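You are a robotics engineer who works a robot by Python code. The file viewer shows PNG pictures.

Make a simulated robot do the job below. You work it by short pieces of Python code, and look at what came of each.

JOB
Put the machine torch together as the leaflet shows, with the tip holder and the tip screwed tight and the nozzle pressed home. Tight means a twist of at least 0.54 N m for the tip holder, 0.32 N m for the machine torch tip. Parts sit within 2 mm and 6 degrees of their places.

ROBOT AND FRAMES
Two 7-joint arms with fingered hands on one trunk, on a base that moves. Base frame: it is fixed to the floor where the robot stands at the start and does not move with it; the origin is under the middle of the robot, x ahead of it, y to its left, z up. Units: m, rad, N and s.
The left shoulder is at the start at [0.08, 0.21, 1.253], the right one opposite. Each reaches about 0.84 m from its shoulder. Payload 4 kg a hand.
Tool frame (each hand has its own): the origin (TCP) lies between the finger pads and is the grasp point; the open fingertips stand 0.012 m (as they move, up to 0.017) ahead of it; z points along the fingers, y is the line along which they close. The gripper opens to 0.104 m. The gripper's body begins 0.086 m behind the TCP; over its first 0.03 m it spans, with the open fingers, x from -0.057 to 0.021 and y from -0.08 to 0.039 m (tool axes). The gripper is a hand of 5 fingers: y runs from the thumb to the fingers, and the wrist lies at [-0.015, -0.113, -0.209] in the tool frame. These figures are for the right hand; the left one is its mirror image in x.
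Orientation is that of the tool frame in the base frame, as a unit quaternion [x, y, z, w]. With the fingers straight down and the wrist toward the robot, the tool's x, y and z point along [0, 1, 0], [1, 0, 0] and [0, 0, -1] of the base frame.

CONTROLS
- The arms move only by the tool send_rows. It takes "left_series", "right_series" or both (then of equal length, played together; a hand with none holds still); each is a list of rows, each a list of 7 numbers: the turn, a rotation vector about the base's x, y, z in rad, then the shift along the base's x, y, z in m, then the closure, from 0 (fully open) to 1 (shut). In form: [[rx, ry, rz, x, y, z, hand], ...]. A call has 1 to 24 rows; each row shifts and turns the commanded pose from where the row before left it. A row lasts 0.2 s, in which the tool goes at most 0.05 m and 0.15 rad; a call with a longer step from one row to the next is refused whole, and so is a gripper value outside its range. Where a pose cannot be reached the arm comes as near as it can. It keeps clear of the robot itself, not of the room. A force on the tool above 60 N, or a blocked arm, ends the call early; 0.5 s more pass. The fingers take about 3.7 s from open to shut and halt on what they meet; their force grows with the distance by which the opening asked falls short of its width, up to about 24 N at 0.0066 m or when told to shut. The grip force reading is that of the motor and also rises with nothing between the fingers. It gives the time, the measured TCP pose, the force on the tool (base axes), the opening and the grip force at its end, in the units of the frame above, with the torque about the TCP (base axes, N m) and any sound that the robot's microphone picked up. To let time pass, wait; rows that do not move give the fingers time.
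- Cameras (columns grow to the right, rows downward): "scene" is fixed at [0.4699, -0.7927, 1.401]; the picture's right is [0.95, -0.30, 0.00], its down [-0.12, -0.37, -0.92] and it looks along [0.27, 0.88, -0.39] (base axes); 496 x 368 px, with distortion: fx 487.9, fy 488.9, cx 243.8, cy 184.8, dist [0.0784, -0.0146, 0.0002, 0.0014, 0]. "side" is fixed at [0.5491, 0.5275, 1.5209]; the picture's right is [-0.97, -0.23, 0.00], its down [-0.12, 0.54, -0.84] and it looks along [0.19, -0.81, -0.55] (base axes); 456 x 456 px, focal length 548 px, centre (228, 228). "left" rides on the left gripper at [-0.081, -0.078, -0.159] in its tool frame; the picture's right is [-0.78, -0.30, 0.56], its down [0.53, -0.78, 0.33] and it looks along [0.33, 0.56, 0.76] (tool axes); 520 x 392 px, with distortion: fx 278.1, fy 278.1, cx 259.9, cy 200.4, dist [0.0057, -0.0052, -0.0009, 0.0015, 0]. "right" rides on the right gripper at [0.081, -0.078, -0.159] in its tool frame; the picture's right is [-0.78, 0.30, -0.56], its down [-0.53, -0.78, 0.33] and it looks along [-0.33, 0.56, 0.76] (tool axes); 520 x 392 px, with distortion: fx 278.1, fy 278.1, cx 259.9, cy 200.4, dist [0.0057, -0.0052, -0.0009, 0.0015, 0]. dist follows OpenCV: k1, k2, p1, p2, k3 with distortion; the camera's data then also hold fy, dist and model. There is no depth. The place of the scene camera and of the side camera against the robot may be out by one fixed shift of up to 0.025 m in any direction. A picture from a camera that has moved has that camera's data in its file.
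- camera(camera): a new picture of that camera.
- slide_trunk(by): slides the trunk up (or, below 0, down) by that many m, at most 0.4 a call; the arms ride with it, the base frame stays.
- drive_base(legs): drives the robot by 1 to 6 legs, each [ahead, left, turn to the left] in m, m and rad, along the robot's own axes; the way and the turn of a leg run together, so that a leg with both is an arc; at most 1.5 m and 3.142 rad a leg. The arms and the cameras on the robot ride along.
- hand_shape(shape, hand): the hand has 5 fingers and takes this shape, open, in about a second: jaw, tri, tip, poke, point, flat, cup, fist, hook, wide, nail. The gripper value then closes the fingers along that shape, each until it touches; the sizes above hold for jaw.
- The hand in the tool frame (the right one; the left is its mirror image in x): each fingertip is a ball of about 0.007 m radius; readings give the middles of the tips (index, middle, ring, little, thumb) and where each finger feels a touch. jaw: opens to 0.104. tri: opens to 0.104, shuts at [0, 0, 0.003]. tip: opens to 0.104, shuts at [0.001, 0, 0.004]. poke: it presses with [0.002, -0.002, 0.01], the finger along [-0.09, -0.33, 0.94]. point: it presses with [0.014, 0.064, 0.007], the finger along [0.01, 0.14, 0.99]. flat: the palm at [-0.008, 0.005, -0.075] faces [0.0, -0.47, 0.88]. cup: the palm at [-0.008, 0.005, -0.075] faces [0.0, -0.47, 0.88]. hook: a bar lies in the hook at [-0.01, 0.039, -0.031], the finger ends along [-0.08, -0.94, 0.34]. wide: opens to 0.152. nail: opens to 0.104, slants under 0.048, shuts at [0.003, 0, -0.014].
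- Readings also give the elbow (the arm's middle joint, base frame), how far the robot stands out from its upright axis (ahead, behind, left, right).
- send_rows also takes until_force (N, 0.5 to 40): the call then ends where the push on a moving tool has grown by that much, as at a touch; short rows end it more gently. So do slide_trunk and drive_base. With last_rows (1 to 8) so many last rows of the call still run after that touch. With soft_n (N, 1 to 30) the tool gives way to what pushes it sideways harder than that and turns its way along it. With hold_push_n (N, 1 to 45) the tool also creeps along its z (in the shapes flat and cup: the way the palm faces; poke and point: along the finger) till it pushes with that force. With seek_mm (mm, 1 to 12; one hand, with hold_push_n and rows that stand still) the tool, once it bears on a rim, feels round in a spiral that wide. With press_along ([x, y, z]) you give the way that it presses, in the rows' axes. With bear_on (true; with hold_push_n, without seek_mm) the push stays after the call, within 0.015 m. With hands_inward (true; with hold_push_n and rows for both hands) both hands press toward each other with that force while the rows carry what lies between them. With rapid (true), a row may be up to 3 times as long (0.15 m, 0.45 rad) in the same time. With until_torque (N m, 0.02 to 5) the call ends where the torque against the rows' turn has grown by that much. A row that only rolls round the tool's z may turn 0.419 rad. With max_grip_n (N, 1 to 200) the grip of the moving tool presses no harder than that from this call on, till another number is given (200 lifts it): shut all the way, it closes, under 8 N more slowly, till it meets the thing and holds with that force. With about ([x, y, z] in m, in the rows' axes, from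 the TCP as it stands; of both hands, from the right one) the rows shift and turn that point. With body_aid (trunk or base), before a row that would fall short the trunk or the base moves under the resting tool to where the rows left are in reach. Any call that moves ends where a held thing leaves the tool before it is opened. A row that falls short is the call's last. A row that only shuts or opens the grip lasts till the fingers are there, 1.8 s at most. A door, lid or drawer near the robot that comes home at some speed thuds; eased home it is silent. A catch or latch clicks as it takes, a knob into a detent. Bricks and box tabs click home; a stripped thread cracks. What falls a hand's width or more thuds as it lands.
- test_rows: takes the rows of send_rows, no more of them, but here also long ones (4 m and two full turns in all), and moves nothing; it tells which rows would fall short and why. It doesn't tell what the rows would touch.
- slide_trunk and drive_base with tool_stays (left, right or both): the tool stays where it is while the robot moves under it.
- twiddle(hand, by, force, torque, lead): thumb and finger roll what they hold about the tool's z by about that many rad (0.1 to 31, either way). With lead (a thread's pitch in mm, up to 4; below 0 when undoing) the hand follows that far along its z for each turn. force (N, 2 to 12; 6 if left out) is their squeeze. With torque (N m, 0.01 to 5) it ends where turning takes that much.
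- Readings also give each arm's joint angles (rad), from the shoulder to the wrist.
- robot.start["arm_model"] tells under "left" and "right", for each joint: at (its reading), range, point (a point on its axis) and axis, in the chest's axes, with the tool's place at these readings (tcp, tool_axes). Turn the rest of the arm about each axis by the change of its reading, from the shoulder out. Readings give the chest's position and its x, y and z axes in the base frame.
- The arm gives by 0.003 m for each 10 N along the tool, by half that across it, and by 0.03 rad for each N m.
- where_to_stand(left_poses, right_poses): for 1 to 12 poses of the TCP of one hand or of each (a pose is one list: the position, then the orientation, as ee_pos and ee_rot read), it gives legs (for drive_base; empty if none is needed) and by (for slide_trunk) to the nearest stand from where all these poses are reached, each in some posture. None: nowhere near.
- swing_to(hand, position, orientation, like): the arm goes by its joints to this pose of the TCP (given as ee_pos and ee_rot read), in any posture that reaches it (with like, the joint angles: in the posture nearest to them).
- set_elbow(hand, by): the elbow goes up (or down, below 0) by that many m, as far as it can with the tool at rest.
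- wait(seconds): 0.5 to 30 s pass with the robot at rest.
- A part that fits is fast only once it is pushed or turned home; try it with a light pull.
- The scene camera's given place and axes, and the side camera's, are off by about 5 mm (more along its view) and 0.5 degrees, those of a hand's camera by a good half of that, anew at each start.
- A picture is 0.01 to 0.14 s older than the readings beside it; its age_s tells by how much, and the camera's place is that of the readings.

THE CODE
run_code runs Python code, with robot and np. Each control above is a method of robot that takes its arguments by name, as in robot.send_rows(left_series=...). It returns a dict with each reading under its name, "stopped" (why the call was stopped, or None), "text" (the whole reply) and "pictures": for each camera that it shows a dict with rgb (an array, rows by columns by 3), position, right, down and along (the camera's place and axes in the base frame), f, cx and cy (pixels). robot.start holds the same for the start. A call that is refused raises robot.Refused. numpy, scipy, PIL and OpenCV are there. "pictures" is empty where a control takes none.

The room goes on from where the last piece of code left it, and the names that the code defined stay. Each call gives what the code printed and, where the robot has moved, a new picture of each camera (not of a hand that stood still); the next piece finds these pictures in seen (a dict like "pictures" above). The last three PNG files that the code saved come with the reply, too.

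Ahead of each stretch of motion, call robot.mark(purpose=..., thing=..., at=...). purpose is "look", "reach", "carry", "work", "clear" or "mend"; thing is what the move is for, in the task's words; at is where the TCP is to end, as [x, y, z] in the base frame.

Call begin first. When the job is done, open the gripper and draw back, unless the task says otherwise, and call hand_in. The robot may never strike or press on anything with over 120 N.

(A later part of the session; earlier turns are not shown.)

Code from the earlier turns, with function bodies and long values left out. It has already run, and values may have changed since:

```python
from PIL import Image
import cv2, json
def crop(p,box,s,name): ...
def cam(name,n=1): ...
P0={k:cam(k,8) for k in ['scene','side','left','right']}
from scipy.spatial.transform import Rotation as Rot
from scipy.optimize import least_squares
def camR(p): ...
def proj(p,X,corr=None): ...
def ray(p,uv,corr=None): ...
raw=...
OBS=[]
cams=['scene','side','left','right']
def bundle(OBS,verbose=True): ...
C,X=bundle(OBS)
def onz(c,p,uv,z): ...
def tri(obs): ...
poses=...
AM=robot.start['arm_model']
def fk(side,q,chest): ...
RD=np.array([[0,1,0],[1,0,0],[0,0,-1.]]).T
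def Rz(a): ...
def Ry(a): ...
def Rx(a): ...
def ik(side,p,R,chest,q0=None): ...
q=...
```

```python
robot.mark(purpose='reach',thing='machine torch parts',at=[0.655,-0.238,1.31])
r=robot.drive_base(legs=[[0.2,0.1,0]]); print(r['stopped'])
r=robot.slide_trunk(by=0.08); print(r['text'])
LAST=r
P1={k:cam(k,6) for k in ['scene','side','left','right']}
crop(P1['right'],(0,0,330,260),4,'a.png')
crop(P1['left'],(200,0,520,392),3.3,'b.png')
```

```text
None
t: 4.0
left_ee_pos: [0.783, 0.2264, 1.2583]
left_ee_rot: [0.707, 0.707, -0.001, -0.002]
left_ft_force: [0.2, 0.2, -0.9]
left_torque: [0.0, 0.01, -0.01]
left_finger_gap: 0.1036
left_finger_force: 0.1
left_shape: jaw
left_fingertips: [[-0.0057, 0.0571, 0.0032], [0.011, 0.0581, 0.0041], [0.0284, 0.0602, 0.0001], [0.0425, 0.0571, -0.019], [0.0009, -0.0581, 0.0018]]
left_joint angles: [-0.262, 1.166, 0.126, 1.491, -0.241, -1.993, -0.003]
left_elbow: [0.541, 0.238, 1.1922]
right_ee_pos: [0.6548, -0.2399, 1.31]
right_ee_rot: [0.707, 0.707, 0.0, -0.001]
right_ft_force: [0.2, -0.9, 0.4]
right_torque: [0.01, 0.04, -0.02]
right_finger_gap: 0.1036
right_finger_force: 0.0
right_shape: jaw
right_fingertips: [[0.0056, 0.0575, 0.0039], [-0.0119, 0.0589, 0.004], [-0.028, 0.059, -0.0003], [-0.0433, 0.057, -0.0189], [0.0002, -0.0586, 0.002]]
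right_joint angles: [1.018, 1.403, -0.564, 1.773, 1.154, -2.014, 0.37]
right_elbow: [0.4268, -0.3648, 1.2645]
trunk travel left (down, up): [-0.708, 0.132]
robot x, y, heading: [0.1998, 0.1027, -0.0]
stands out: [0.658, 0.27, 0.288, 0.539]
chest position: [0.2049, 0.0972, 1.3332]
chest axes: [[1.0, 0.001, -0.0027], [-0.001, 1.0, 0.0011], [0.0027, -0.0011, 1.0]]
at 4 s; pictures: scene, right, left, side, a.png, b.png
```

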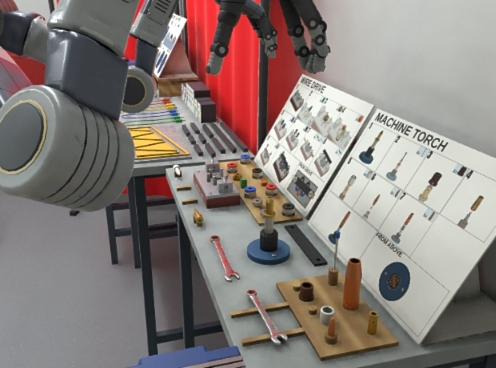

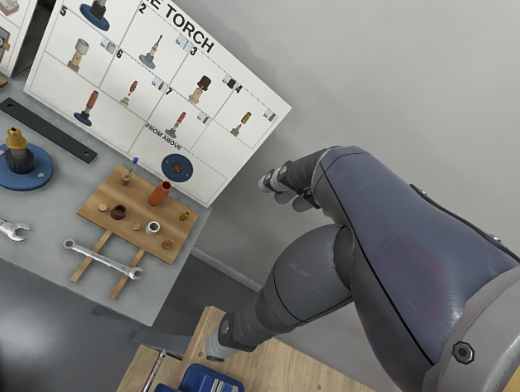

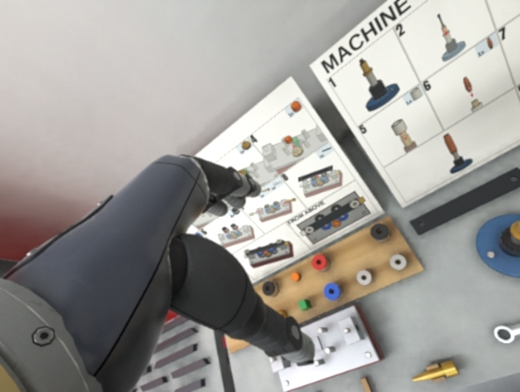

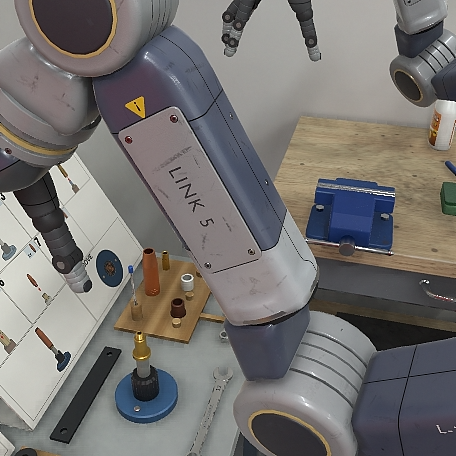

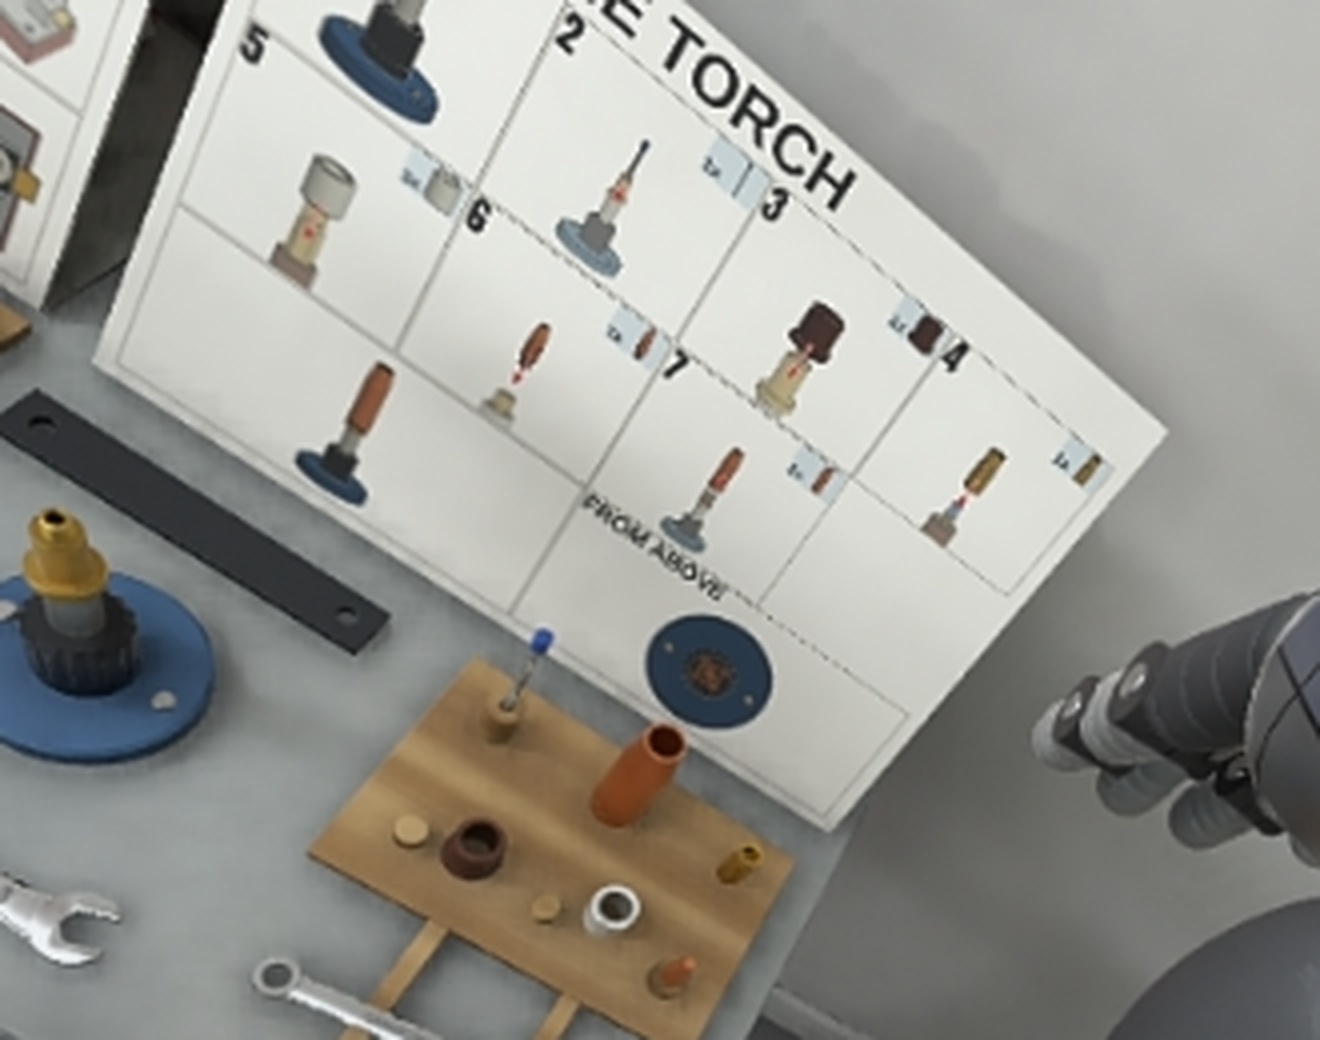

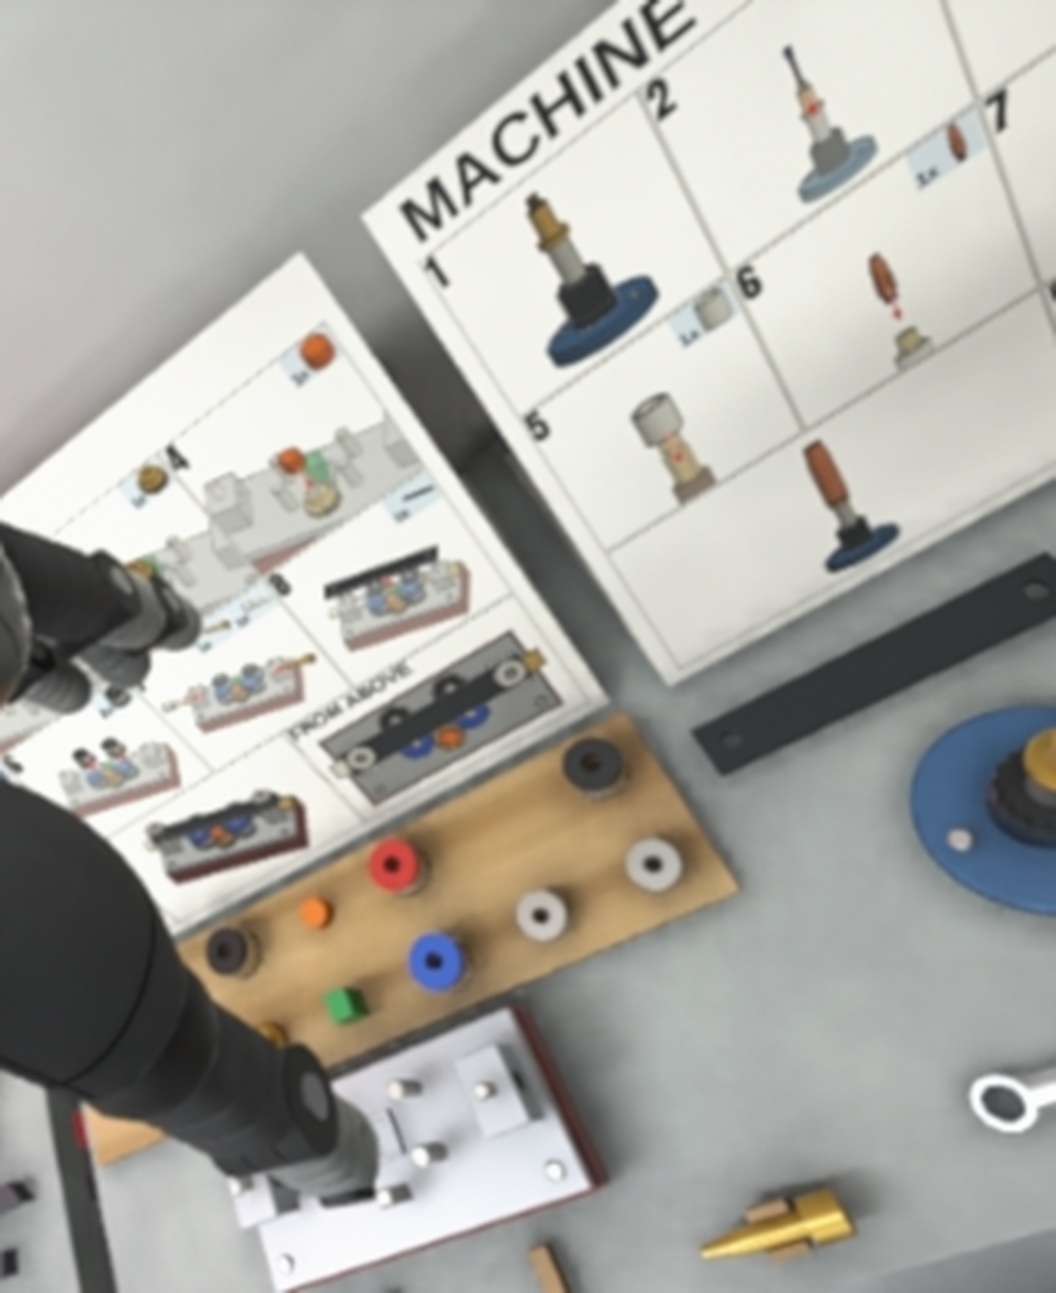

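```python
def pose(r=None,side='right'):
    r=r or LAST
    return np.array(r[side+'_ee_pos']),Rot.from_quat(r[side+'_ee_rot']).as_matrix()
CMD={s:dict(p=pose(LAST,s)[0],R=RD.copy(),g=0.0) for s in('left','right')}
def plan(side,way,R=None,g=None,n=None,vmax=0.04,wmax=0.12,ease=True,rnd=0.03):
    c=CMD[side]; way=np.atleast_2d(np.array(way,float)); pts=[c['p']]+list(way)
    dense=[pts[0]]
    for i in range(1,len(pts)-1):
        a,b,d=pts[i-1],pts[i],pts[i+1]
        ra=min(rnd,np.linalg.norm(a-b)/2); rb=min(rnd,np.linalg.norm(d-b)/2)
        A=b+(a-b)/np.linalg.norm(a-b)*ra; B=b+(d-b)/np.linalg.norm(d-b)*rb
        dense+=[(1-t)**2*A+2*t*(1-t)*b+t*t*B for t in np.linspace(0,1,12)]
    dense=np.array(dense+[pts[-1]]); s=np.r_[0,np.cumsum(np.linalg.norm(np.diff(dense,axis=0),axis=1))]
    R=c['R'] if R is None else R; g=c['g'] if g is None else g
    rv=Rot.from_matrix(R@c['R'].T).as_rotvec(); k=1.5 if ease else 1
    if n is None: n=int(min(24,max(1,np.ceil(k*s[-1]/vmax),np.ceil(k*np.linalg.norm(rv)/wmax))))
    t=np.linspace(0,1,n+1); u=3*t**2-2*t**3 if ease else t
    Pp=np.array([np.interp(u*s[-1],s,dense[:,j]) for j in range(3)]).T
    rows=[[float(x) for x in np.r_[rv*(u[i+1]-u[i]),Pp[i+1]-Pp[i],c['g']+(g-c['g'])*t[i+1]]] for i in range(n)]
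    return rows,dict(p=pts[-1].copy(),R=R.copy(),g=g)
def show(r):
    p,R=pose(r)
    print('t',r['t'],'stop:',r['stopped'],'| pos',p,'rot',Rot.from_matrix(R@RD.T).as_rotvec(),'| cmd',CMD['right']['p'])
    for l in r['text'].split('\n'):
        if not l.startswith(('left_','t:','trunk','robot x','stands','chest','right_ee','right_shape','right_elbow')): print('   ',l)
def go(way,R=None,g=None,n=None,vmax=0.04,wmax=0.12,ease=True,rnd=0.03,quiet=False,**kw):
    global LAST
    rows,c=plan('right',way,R,g,n,vmax,wmax,ease,rnd)
    r=robot.send_rows(right_series=rows,**kw); LAST=r; CMD['right']=c
    if r['stopped'] or 'hold_push_n' in kw or 'soft_n' in kw:
        CMD['right']['p'],CMD['right']['R']=pose(r)
    if not quiet: show(r)
    return r
def zoom(c,p,Xc,half,s,name=None,marks=()):
    uv=proj(p,Xc,C[c])[0]; hx,hy=(half,half) if np.isscalar(half) else half
    o=(int(round(uv[0]-hx)),int(round(uv[1]-hy)))
    im=Image.fromarray(p['rgb']).crop((o[0],o[1],o[0]+2*hx,o[1]+2*hy)).resize((int(2*hx*s),int(2*hy*s)),Image.BICUBIC)
    a=np.array(im)
    for m in marks:
        for u in proj(p,m,C[c]):
            w=(u+.5-np.array(o))*s; cv2.circle(a,(int(w[0]),int(w[1])),1,(0,255,0),-1)
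    if name: Image.fromarray(a).save(name); print(name,c,'origin',o,'scale',s)
    return a,o
rl,cl=plan('left',[0.73,0.46,1.12],n=14); rr,cr=plan('right',[0.838,-0.112,1.035],g=0.72,n=14)
print(robot.test_rows(left_series=rl,right_series=rr)['text'])
robot.mark(purpose='reach',thing='liner',at=[0.838,-0.112,1.035])
r=robot.hand_shape(shape='tri',hand='right'); print(r['right_fingertips'])
LAST=robot.send_rows(left_series=rl,right_series=rr); CMD={'left':cl,'right':cr}; show(LAST)
P2={k:cam(k,6) for k in ['scene','side','right']}
crop(P2['right'],(130,170,350,392),5,'a.png')
crop(P2['right'],(60,0,420,200),3.6,'b.png')
crop(P2['side'],(90,200,290,410),6,'c.png')
```

```text
every row is in reach
left fingertips at the last pose, as now bent (base frame): [[0.787, 0.456, 1.118], [0.788, 0.473, 1.117], [0.789, 0.49, 1.121], [0.786, 0.504, 1.14], [0.67, 0.461, 1.119]]
right fingertips at the last pose, as now bent (base frame): [[0.895, -0.103, 1.033], [0.896, -0.12, 1.032], [0.896, -0.137, 1.036], [0.894, -0.152, 1.055], [0.778, -0.109, 1.035]]
[[0.0077, 0.058, 0.0034], [-0.0088, 0.0599, 0.0037], [-0.025, -0.0063, -0.0491], [-0.0369, -0.0093, -0.0561], [0.0002, -0.0586, 0.002]]
t 8.9 stop: None | pos [ 0.8361 -0.1085  1.0358] rot [0.0014 0.0014 0.0014] | cmd [ 0.838 -0.112  1.035]
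    right_ft_force: [-0.1, 0.2, -0.2]
    right_torque: [-0.01, -0.02, 0.03]
    right_finger_gap: 0.0272
    right_finger_force: 0.0
    right_fingertips: [[0.0085, 0.0227, 0.0038], [-0.0092, 0.0225, 0.0037], [-0.0247, -0.007, -0.0549], [-0.0371, -0.008, -0.0611], [-0.0001, -0.023, 0.003]]
    right_joint angles: [0.672, 1.096, -1.257, 1.332, 0.686, -1.176, 0.581]
    left joints allow a turn about the tool's z of: [2.094, -2.967]
    right joints allow a turn about the tool's z of: [1.92, -1.571]
at 9 s; pictures: scene, right, left, side, a.png, b.png, c.png
```

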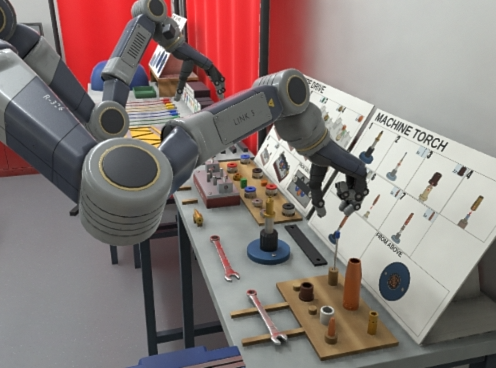

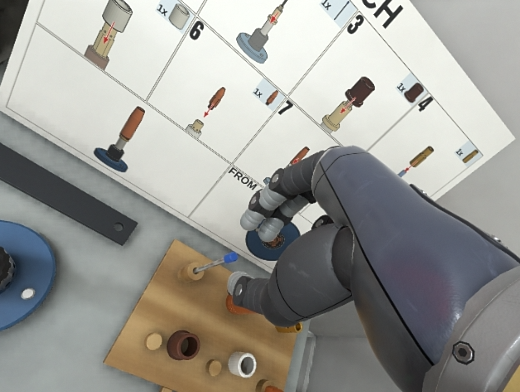

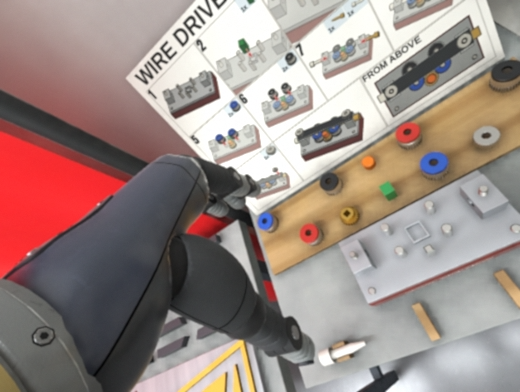

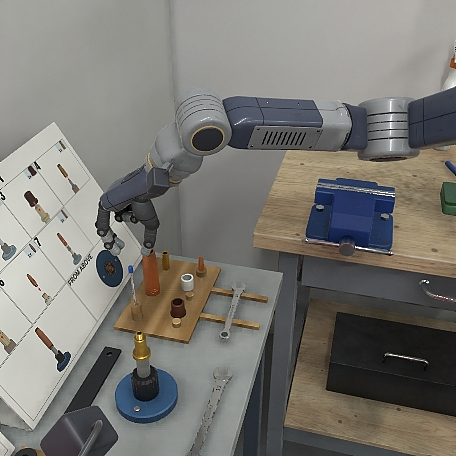

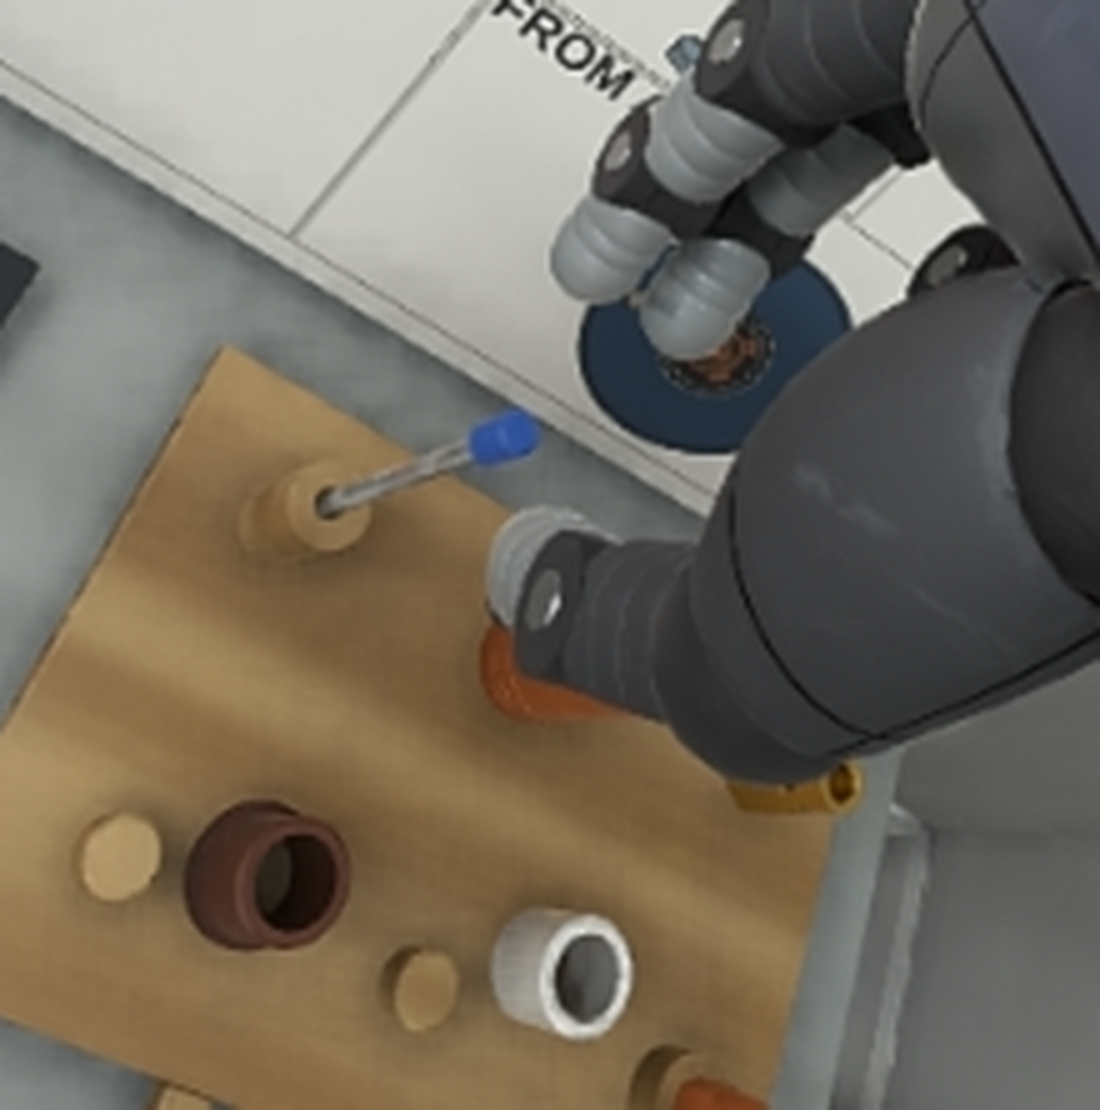

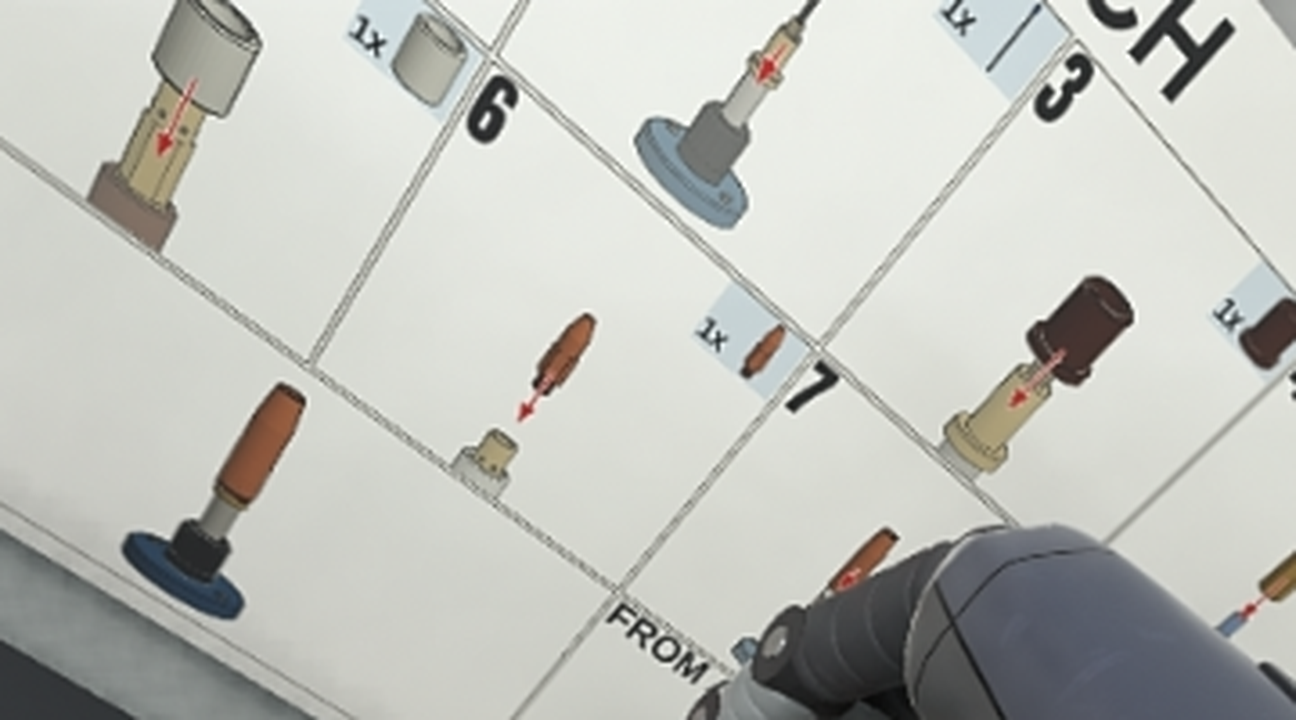

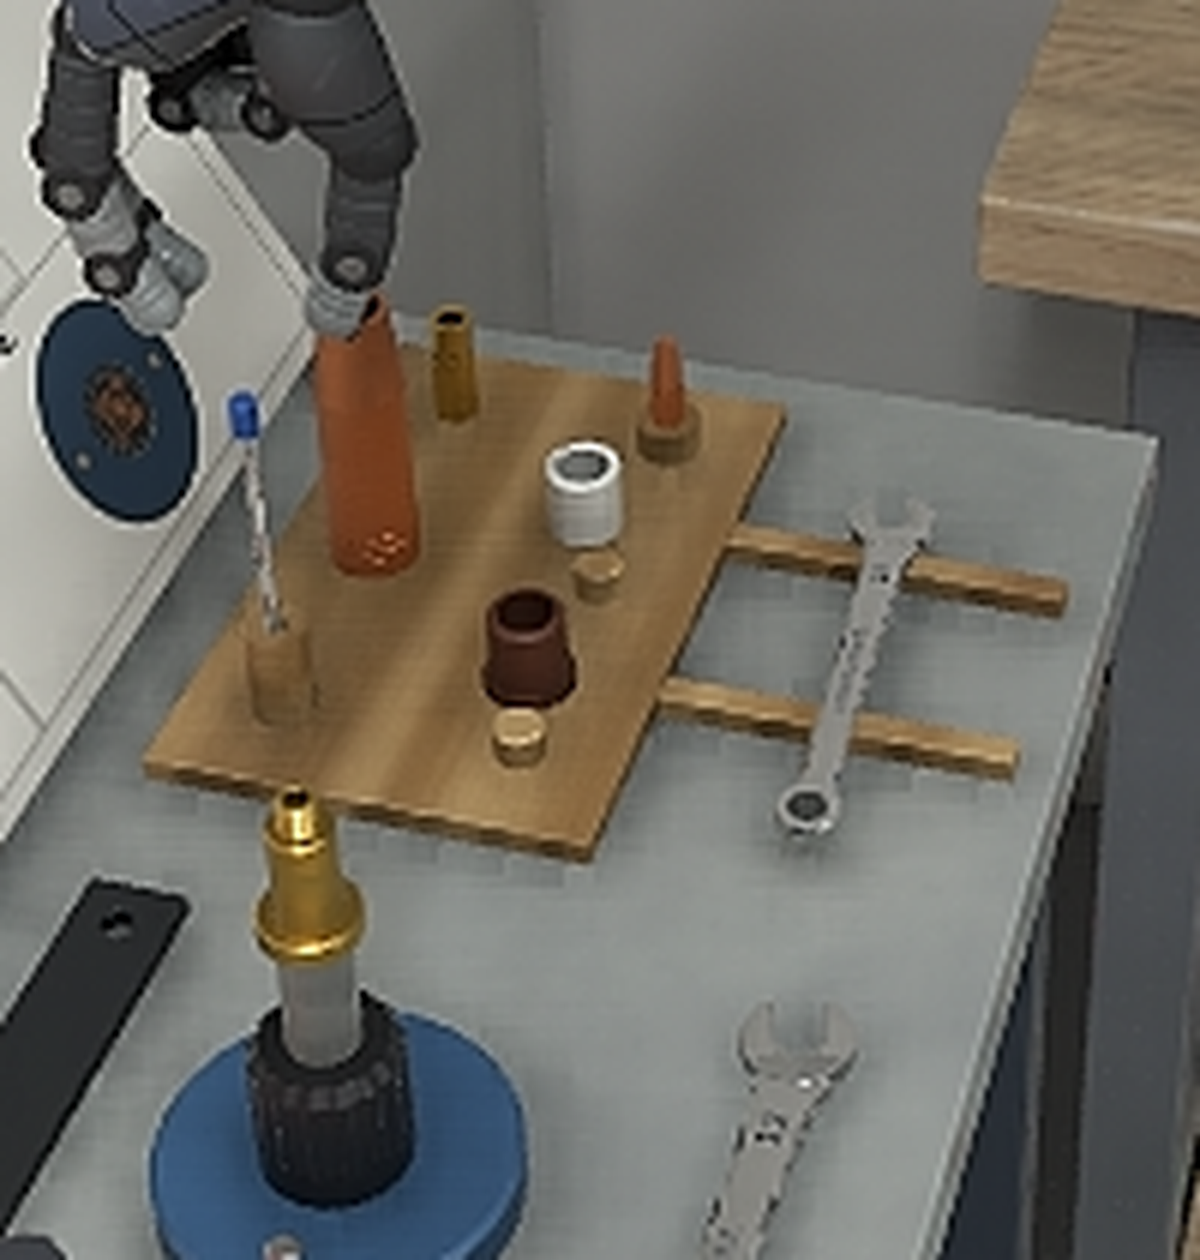

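```python
R2=LAST
for Pk,rp in((P0,[0.4545,-0.3376,1.2304]),(P1,[0.6548,-0.2399,1.31]),(P2,LAST['right_ee_pos'])):
    print(Pk['right']['position']-rp,Pk['right']['along'])
def tips(r=None):
    r=r or LAST; p,R=pose(r); return p+np.array(r['right_fingertips'])@R.T
def sph(c,p,Xc,rad,n=24):
    d=Xc-p['position']; d/=np.linalg.norm(d); a=np.cross(d,[0,0,1]); a/=np.linalg.norm(a); b=np.cross(d,a)
    t=np.linspace(0,2*np.pi,n,endpoint=False); return Xc+rad*(np.outer(np.cos(t),a)+np.outer(np.sin(t),b))
def circ(Xc,rad,n=24):
    t=np.linspace(0,2*np.pi,n,endpoint=False); return np.array(Xc)+rad*np.c_[np.cos(t),np.sin(t),0*t]
T=tips()
for c,nm,h,s in(('right','a.png',50,11),('side','b.png',36,15),('scene','c.png',36,15)):
    zoom(c,P2[c],[0.838,-0.11,1.015],h,s,nm,marks=[sph(c,P2[c],T[i],0.007) for i in(0,1,4)]+[X['cap'],X['lst']])
```

```text
[-0.079   0.0798  0.1602] [ 0.555  -0.3324 -0.7626]
[-0.0776  0.0822  0.1593] [ 0.5549 -0.3336 -0.7621]
[-0.0779  0.0801  0.1609] [ 0.5545 -0.3335 -0.7624]
a.png right origin (189, 205) scale 11
b.png side origin (93, 222) scale 15
c.png scene origin (301, 185) scale 15
at 9 s; pictures: a.png, b.png, c.png
```

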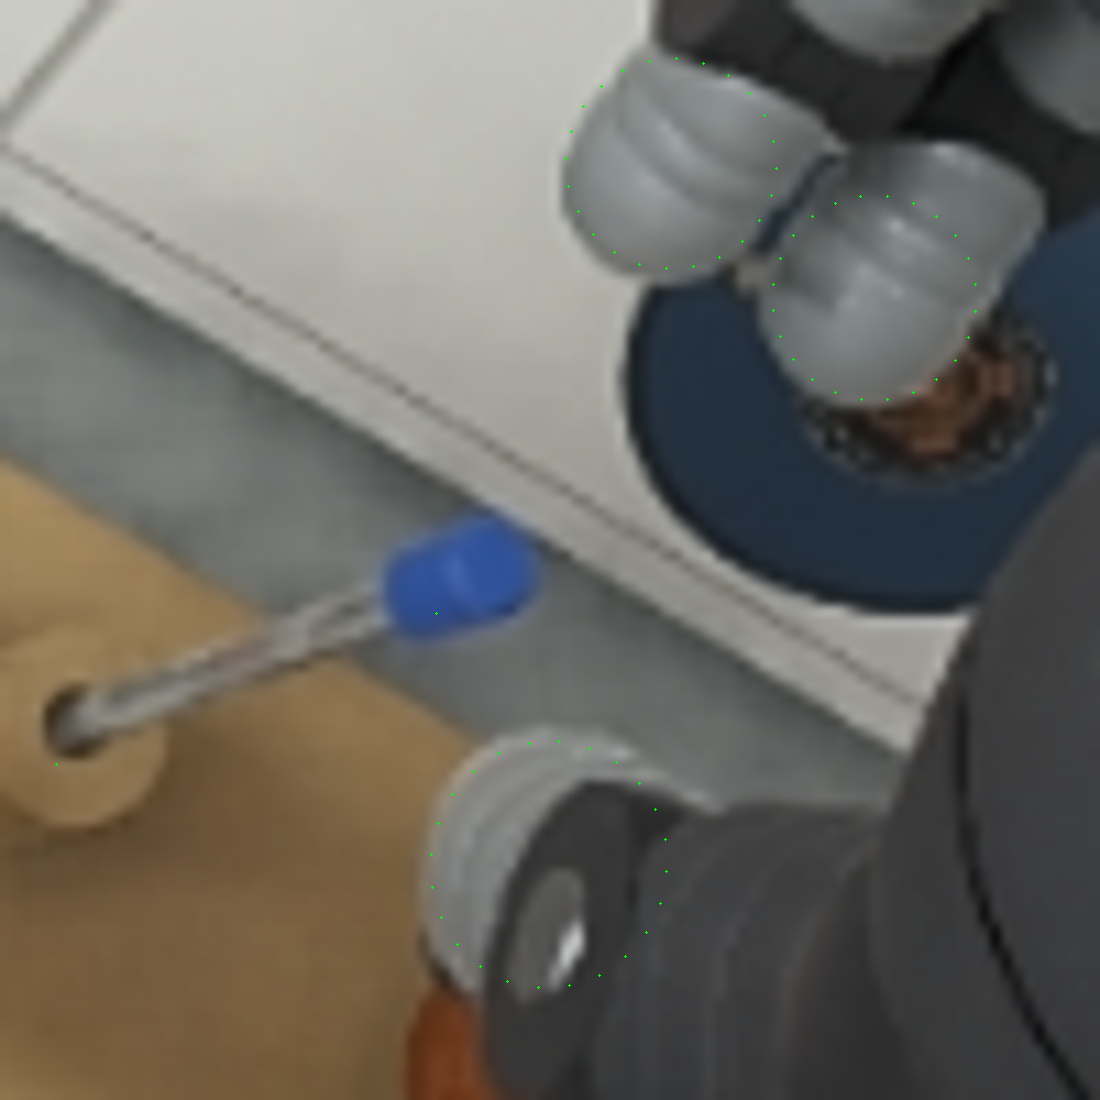

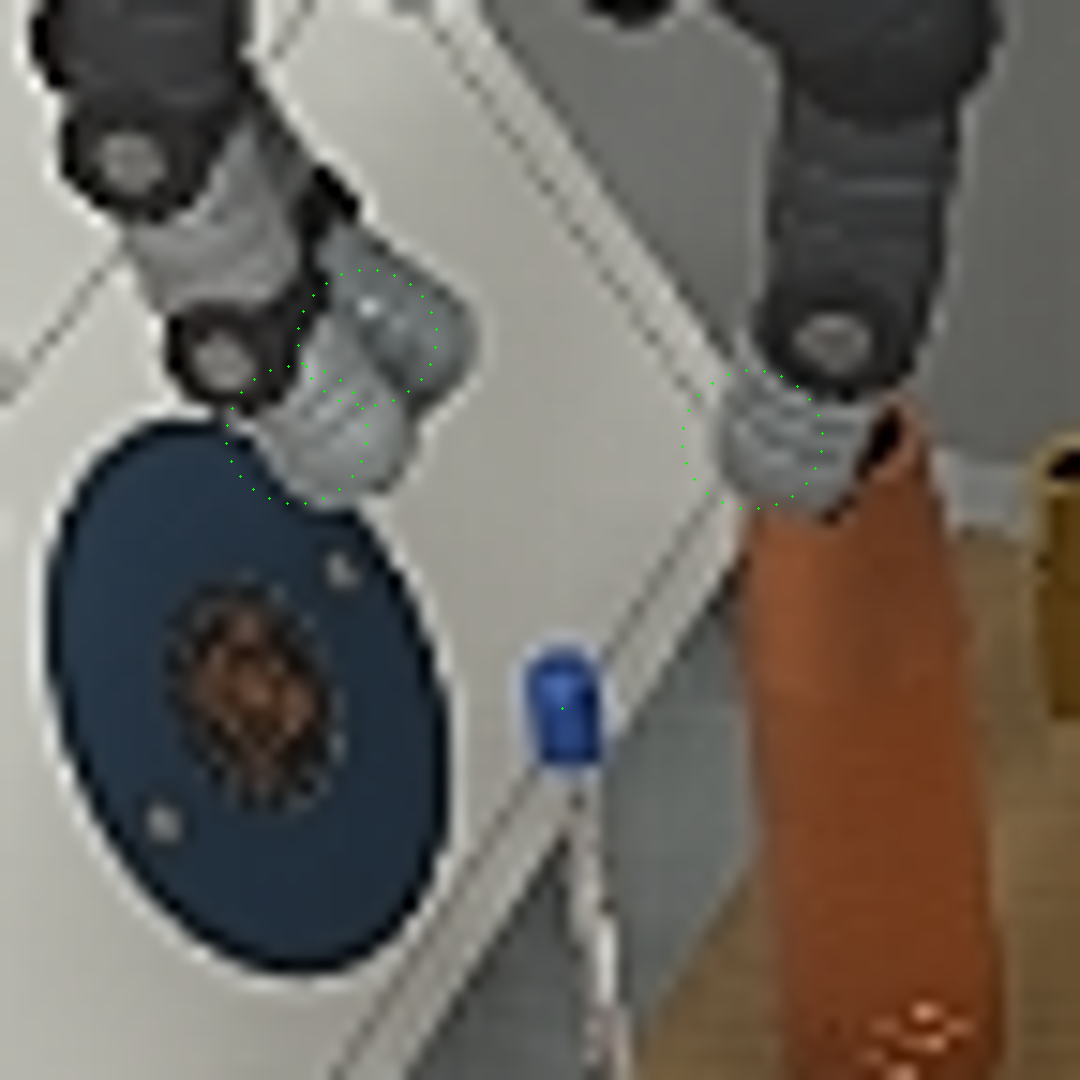

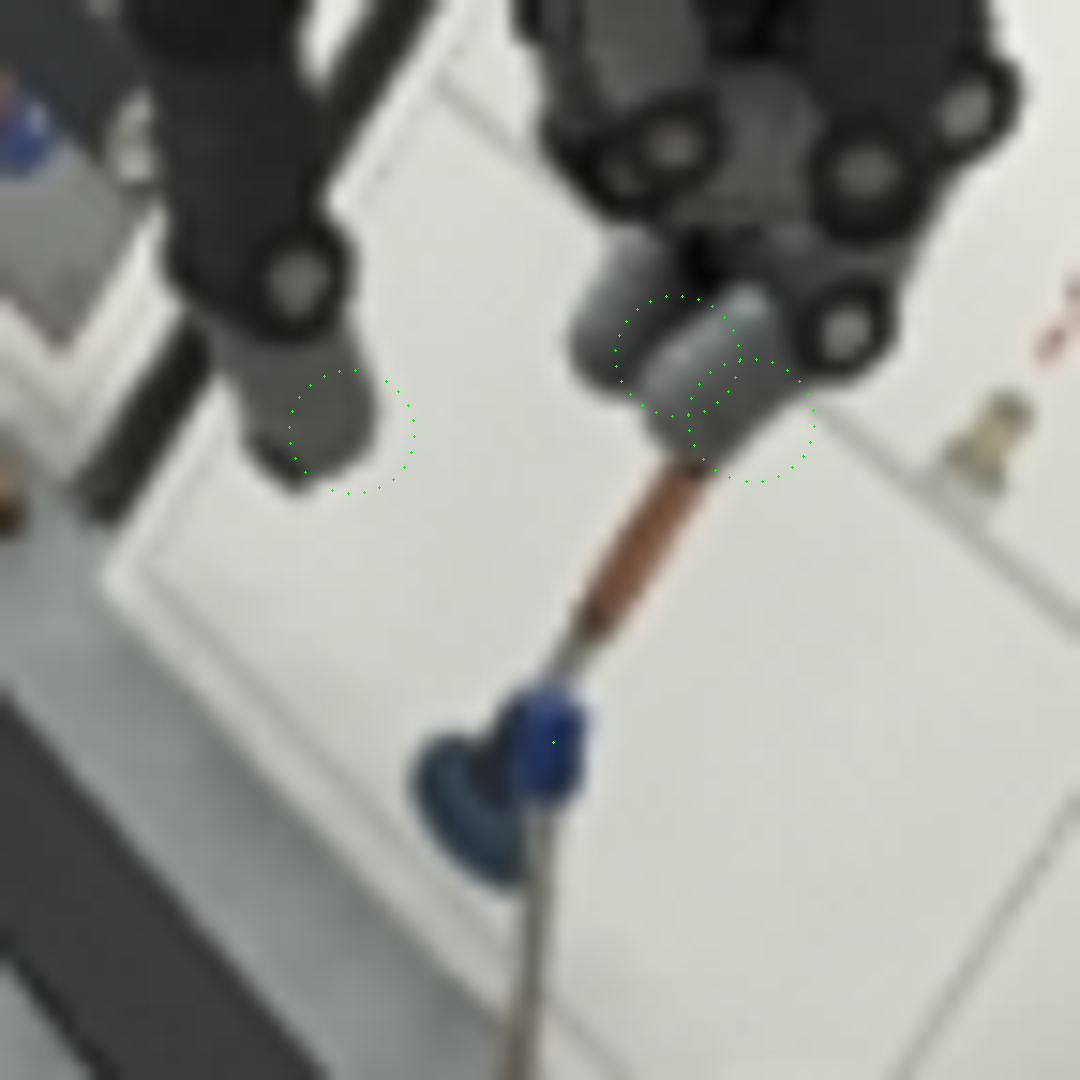

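```python
CAMOFF=np.array([0.081,-0.078,-0.159])
STN={}   # station -> (picture, tcp reading, R)
def station(name,p,r):
    tp,R=pose(r); est=(tp+(p['position']-R@CAMOFF))/2
    STN[name]=dict(p=p,tcp=est,R=R)
station('0',P0['right'],robot.start); station('2',P2['right'],R2)
station('1',P1['right'],dict(right_ee_pos=[0.6548,-0.2399,1.31],right_ee_rot=[0.707,0.707,0,-0.001]))
OB=[(c,('0' if c=='right' else p),k,uv,0.35) for c,p,k,uv in OBS]
def add(c,p,o,s,sig=0.35,**d):
    for k,uv in d.items(): OB.append((c,p,k,np.array(o)+np.array(uv)/s-0.5,sig))
add('right','1',(0,0),4,neck=(54,517),cap=(542,641),lst=(507,707),noz=(666,742),hold=(751,853),white=(617,907),brown=(480,838),tip=(690,962),cFL=(307,852),cBL=(474,657),cBR=(796,860),p1=(411,829),p2=(547,907),s2=(163,701),ring=(275,975))
add('right','2',(130,170),5,cap=(505,437),lst=(330,503),hold=(843,785),white=(587,975),brown=(296,884),cBL=(225,344),p1=(121,857),p2=(427,989),b1=(619,153),b2=(726,42))
add('right','2',(189,205),11,0.5,t0=(672,171),t1=(867,298),t4=(549,858),b3=(548,935))
add('side',P2['side'],(90,200),6,tip=(665,341),cFR=(786,405))
add('side',P2['side'],(93,222),15,t0=(339,432),t1=(405,336),t4=(795,437),b1=(222,358),b2=(131,158),b3=(832,341))
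add('scene',P2['scene'],(301,185),15,t0=(633,335),t1=(706,401),t4=(309,412))
TOOLPTS=[('t%d'%i,'2',np.array(R2['right_fingertips'][i])) for i in(0,1,4)]
def bundle2():
    names=sorted({o[2] for o in OB}); st=sorted(STN); n0=24+6*len(st)
    def unpack(x): return {c:x[6*i:6*i+6] for i,c in enumerate(cams)},{s:x[24+6*i:30+6*i] for i,s in enumerate(st)},{n:x[n0+3*i:n0+3+3*i] for i,n in enumerate(names)}
    def pics(S):
        out={}
        for s in st:
            p=dict(STN[s]['p']); dR=Rot.from_rotvec(S[s][3:]).as_matrix()
            p['position']=STN[s]['tcp']+S[s][:3]+dR@STN[s]['R']@CAMOFF
            for a in('right','down','along'): p[a]=dR@p[a]
            out[s]=p
        return out
    def res(x):
        C,S,X=unpack(x); r=[]; pp=pics(S)
        for c,p,k,uv,sg in OB: r+=list((proj(pp[p] if c=='right' else p,X[k],C[c])[0]-uv)/sg)
        for c in cams:
            h=c in('left','right'); r+=list(C[c][:3]/(0.004 if h else 0.007))+list(C[c][3:]/(0.0025 if h else 0.015))
        for s in st: r+=list(S[s][:3]/0.0007)+list(S[s][3:]/0.001)
        for k,s,v in TOOLPTS: r+=list((STN[s]['tcp']+S[s][:3]+STN[s]['R']@v-X[k])/0.0003)
        return np.array(r)
    x0=np.r_[np.zeros(n0),np.concatenate([X.get(n,[0.83,-0.1,1.03]) for n in names])]
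    s=least_squares(res,x0); C_,S,X_=unpack(s.x); sd=np.sqrt(np.diag(np.linalg.inv(s.jac.T@s.jac)))
    for c in cams: print(c,C_[c])
    for k in st: print('stn',k,S[k],STN[k]['tcp']+S[k][:3])
    for i,n in enumerate(names): print(n,X_[n],sd[n0+3*i:n0+3+3*i])
    for j,o in enumerate(OB):
        e=s.fun[2*j:2*j+2]*o[4]
        if np.linalg.norm(e)>0.7: print('out',o[0],o[2],e)
    return C_,S,X_,pics(S)
C,S,X,PP=bundle2()
```

```text
scene [ 0.0002  0.     -0.0016 -0.0091 -0.0043 -0.0016]
side [-0.0041  0.0019  0.004   0.0134  0.0014  0.0018]
left [-0.0003  0.0042 -0.0033 -0.0016 -0.0019  0.0001]
right [ 0.0029 -0.0033 -0.0008  0.0023  0.      0.0012]
stn 0 [-0.     -0.0009  0.0003 -0.0004  0.     -0.0005] [ 0.4539 -0.339   1.2312]
stn 1 [-0.0004  0.0009 -0.0005  0.0006  0.0002  0.0003] [ 0.6545 -0.2383  1.3095]
stn 2 [ 0.0003  0.      0.0001 -0.0003 -0.0001 -0.    ] [ 0.8364 -0.1088  1.0368]
b1 [ 0.866  -0.0921  1.0462] [0.001  0.0009 0.0012]
b2 [ 0.8719 -0.0898  1.0713] [0.0011 0.0009 0.0012]
b3 [ 0.8043 -0.1013  1.0523] [0.0008 0.001  0.0014]
brown [ 0.7781 -0.14    0.9142] [0.0008 0.0008 0.001 ]
cBL [ 0.8721 -0.085   0.8874] [0.001  0.0009 0.0012]
cBR [ 0.8667 -0.2833  0.8894] [0.0011 0.001  0.0013]
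cFL [ 0.7439 -0.0824  0.8873] [0.0009 0.0009 0.0011]
cFR [ 0.7386 -0.28    0.889 ] [0.001  0.001  0.0012]
cap [ 0.8446 -0.1151  0.9893] [0.0008 0.0007 0.0009]
hold [ 0.8381 -0.2532  0.9256] [0.0009 0.0009 0.001 ]
lst [ 0.8421 -0.114   0.918 ] [0.0008 0.0008 0.001 ]
neck [0.7716 0.0335 1.0067] [0.0008 0.0009 0.001 ]
noz [ 0.8403 -0.1836  0.978 ] [0.0008 0.0008 0.0009]
p1 [ 0.772  -0.1117  0.8975] [0.0008 0.0008 0.001 ]
p2 [ 0.7705 -0.1818  0.8978] [0.0008 0.0008 0.001 ]
ring [ 0.6886 -0.1039  0.8939] [0.0008 0.0009 0.001 ]
s1 [0.7725 0.0669 0.8948] [0.001  0.001  0.0013]
s2 [0.7706 0.0002 0.8952] [0.001  0.001  0.0013]
t0 [ 0.8589 -0.1004  1.033 ] [0.0007 0.0007 0.0007]
t1 [ 0.8588 -0.1178  1.0329] [0.0007 0.0007 0.0007]
t4 [ 0.8135 -0.1088  1.0339] [0.0007 0.0006 0.0007]
tip [ 0.769  -0.2512  0.9302] [0.0009 0.0008 0.001 ]
white [ 0.7828 -0.2091  0.9121] [0.0008 0.0008 0.001 ]
at 9 s; pictures: none, as the robot has not moved
```

```python
CMD['right']['p']=np.array([0.8364,-0.1088,1.0368])
robot.mark(purpose='reach',thing='liner',at=[0.839,-0.1138,0.993])
go([0.839,-0.1138,0.993],g=0.76,n=5)
go(CMD['right']['p'],g=1.0,n=1,max_grip_n=6)
def look(Xc,n=4,hs=(50,40,40),marks=()):
    global PC
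    PC={k:cam(k,n) for k in ['right','side','scene']}
    for (c,nm),h in zip((('right','a.png'),('side','b.png'),('scene','c.png')),hs):
        m=h if np.isscalar(h) else max(h)
        zoom(c,PC[c],Xc,h,int(500/m),nm,marks=marks)
    return PC
P3=look([0.842,-0.114,0.965],hs=(50,50,50))
```

```text
t 10.3 stop: None | pos [ 0.8386 -0.1129  0.9923] rot [0.     0.0028 0.    ] | cmd [ 0.839  -0.1138  0.993 ]
    right_ft_force: [0.5, -0.2, 0.1]
    right_torque: [0.03, 0.02, -0.03]
    right_finger_gap: 0.0248
    right_finger_force: 0.0
    right_fingertips: [[0.0083, 0.0204, 0.0036], [-0.009, 0.0202, 0.0039], [-0.0247, -0.007, -0.0549], [-0.0371, -0.008, -0.0611], [0.0001, -0.0211, 0.0027]]
    right_joint angles: [0.674, 1.016, -1.283, 1.264, 0.632, -1.077, 0.557]
    right joints allow a turn about the tool's z of: [1.745, -1.571]
t 11.6 stop: None | pos [ 0.8387 -0.1126  0.9928] rot [0.0014 0.0014 0.    ] | cmd [ 0.839  -0.1138  0.993 ]
    right_ft_force: [0.6, 0.1, 0.6]
    right_mean force: [-0.09, 0.02, 0.2]
    right_torque: [0.0, -0.03, 0.0]
    right_finger_gap: 0.0
    right_finger_force: 6.2
    right_fingertips: [[0.0084, 0.003, 0.0042], [-0.0075, 0.0051, 0.0033], [-0.0252, -0.0071, -0.0566], [-0.0366, -0.0083, -0.063], [-0.0001, -0.0092, 0.0028]]
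    right_touch: [[0.0044, 0.0021, 0.0041], [-0.0038, 0.0013, 0.004], -, -, [-0.0003, -0.0024, 0.0038]]
    right_joint angles: [0.674, 1.018, -1.283, 1.264, 0.632, -1.077, 0.559]
    right joints allow a turn about the tool's z of: [1.745, -1.571]
a.png right origin (184, 205) scale 10
b.png side origin (83, 231) scale 10
c.png scene origin (285, 196) scale 10
at 12 s; pictures: scene, right, side, a.png, b.png, c.png
```

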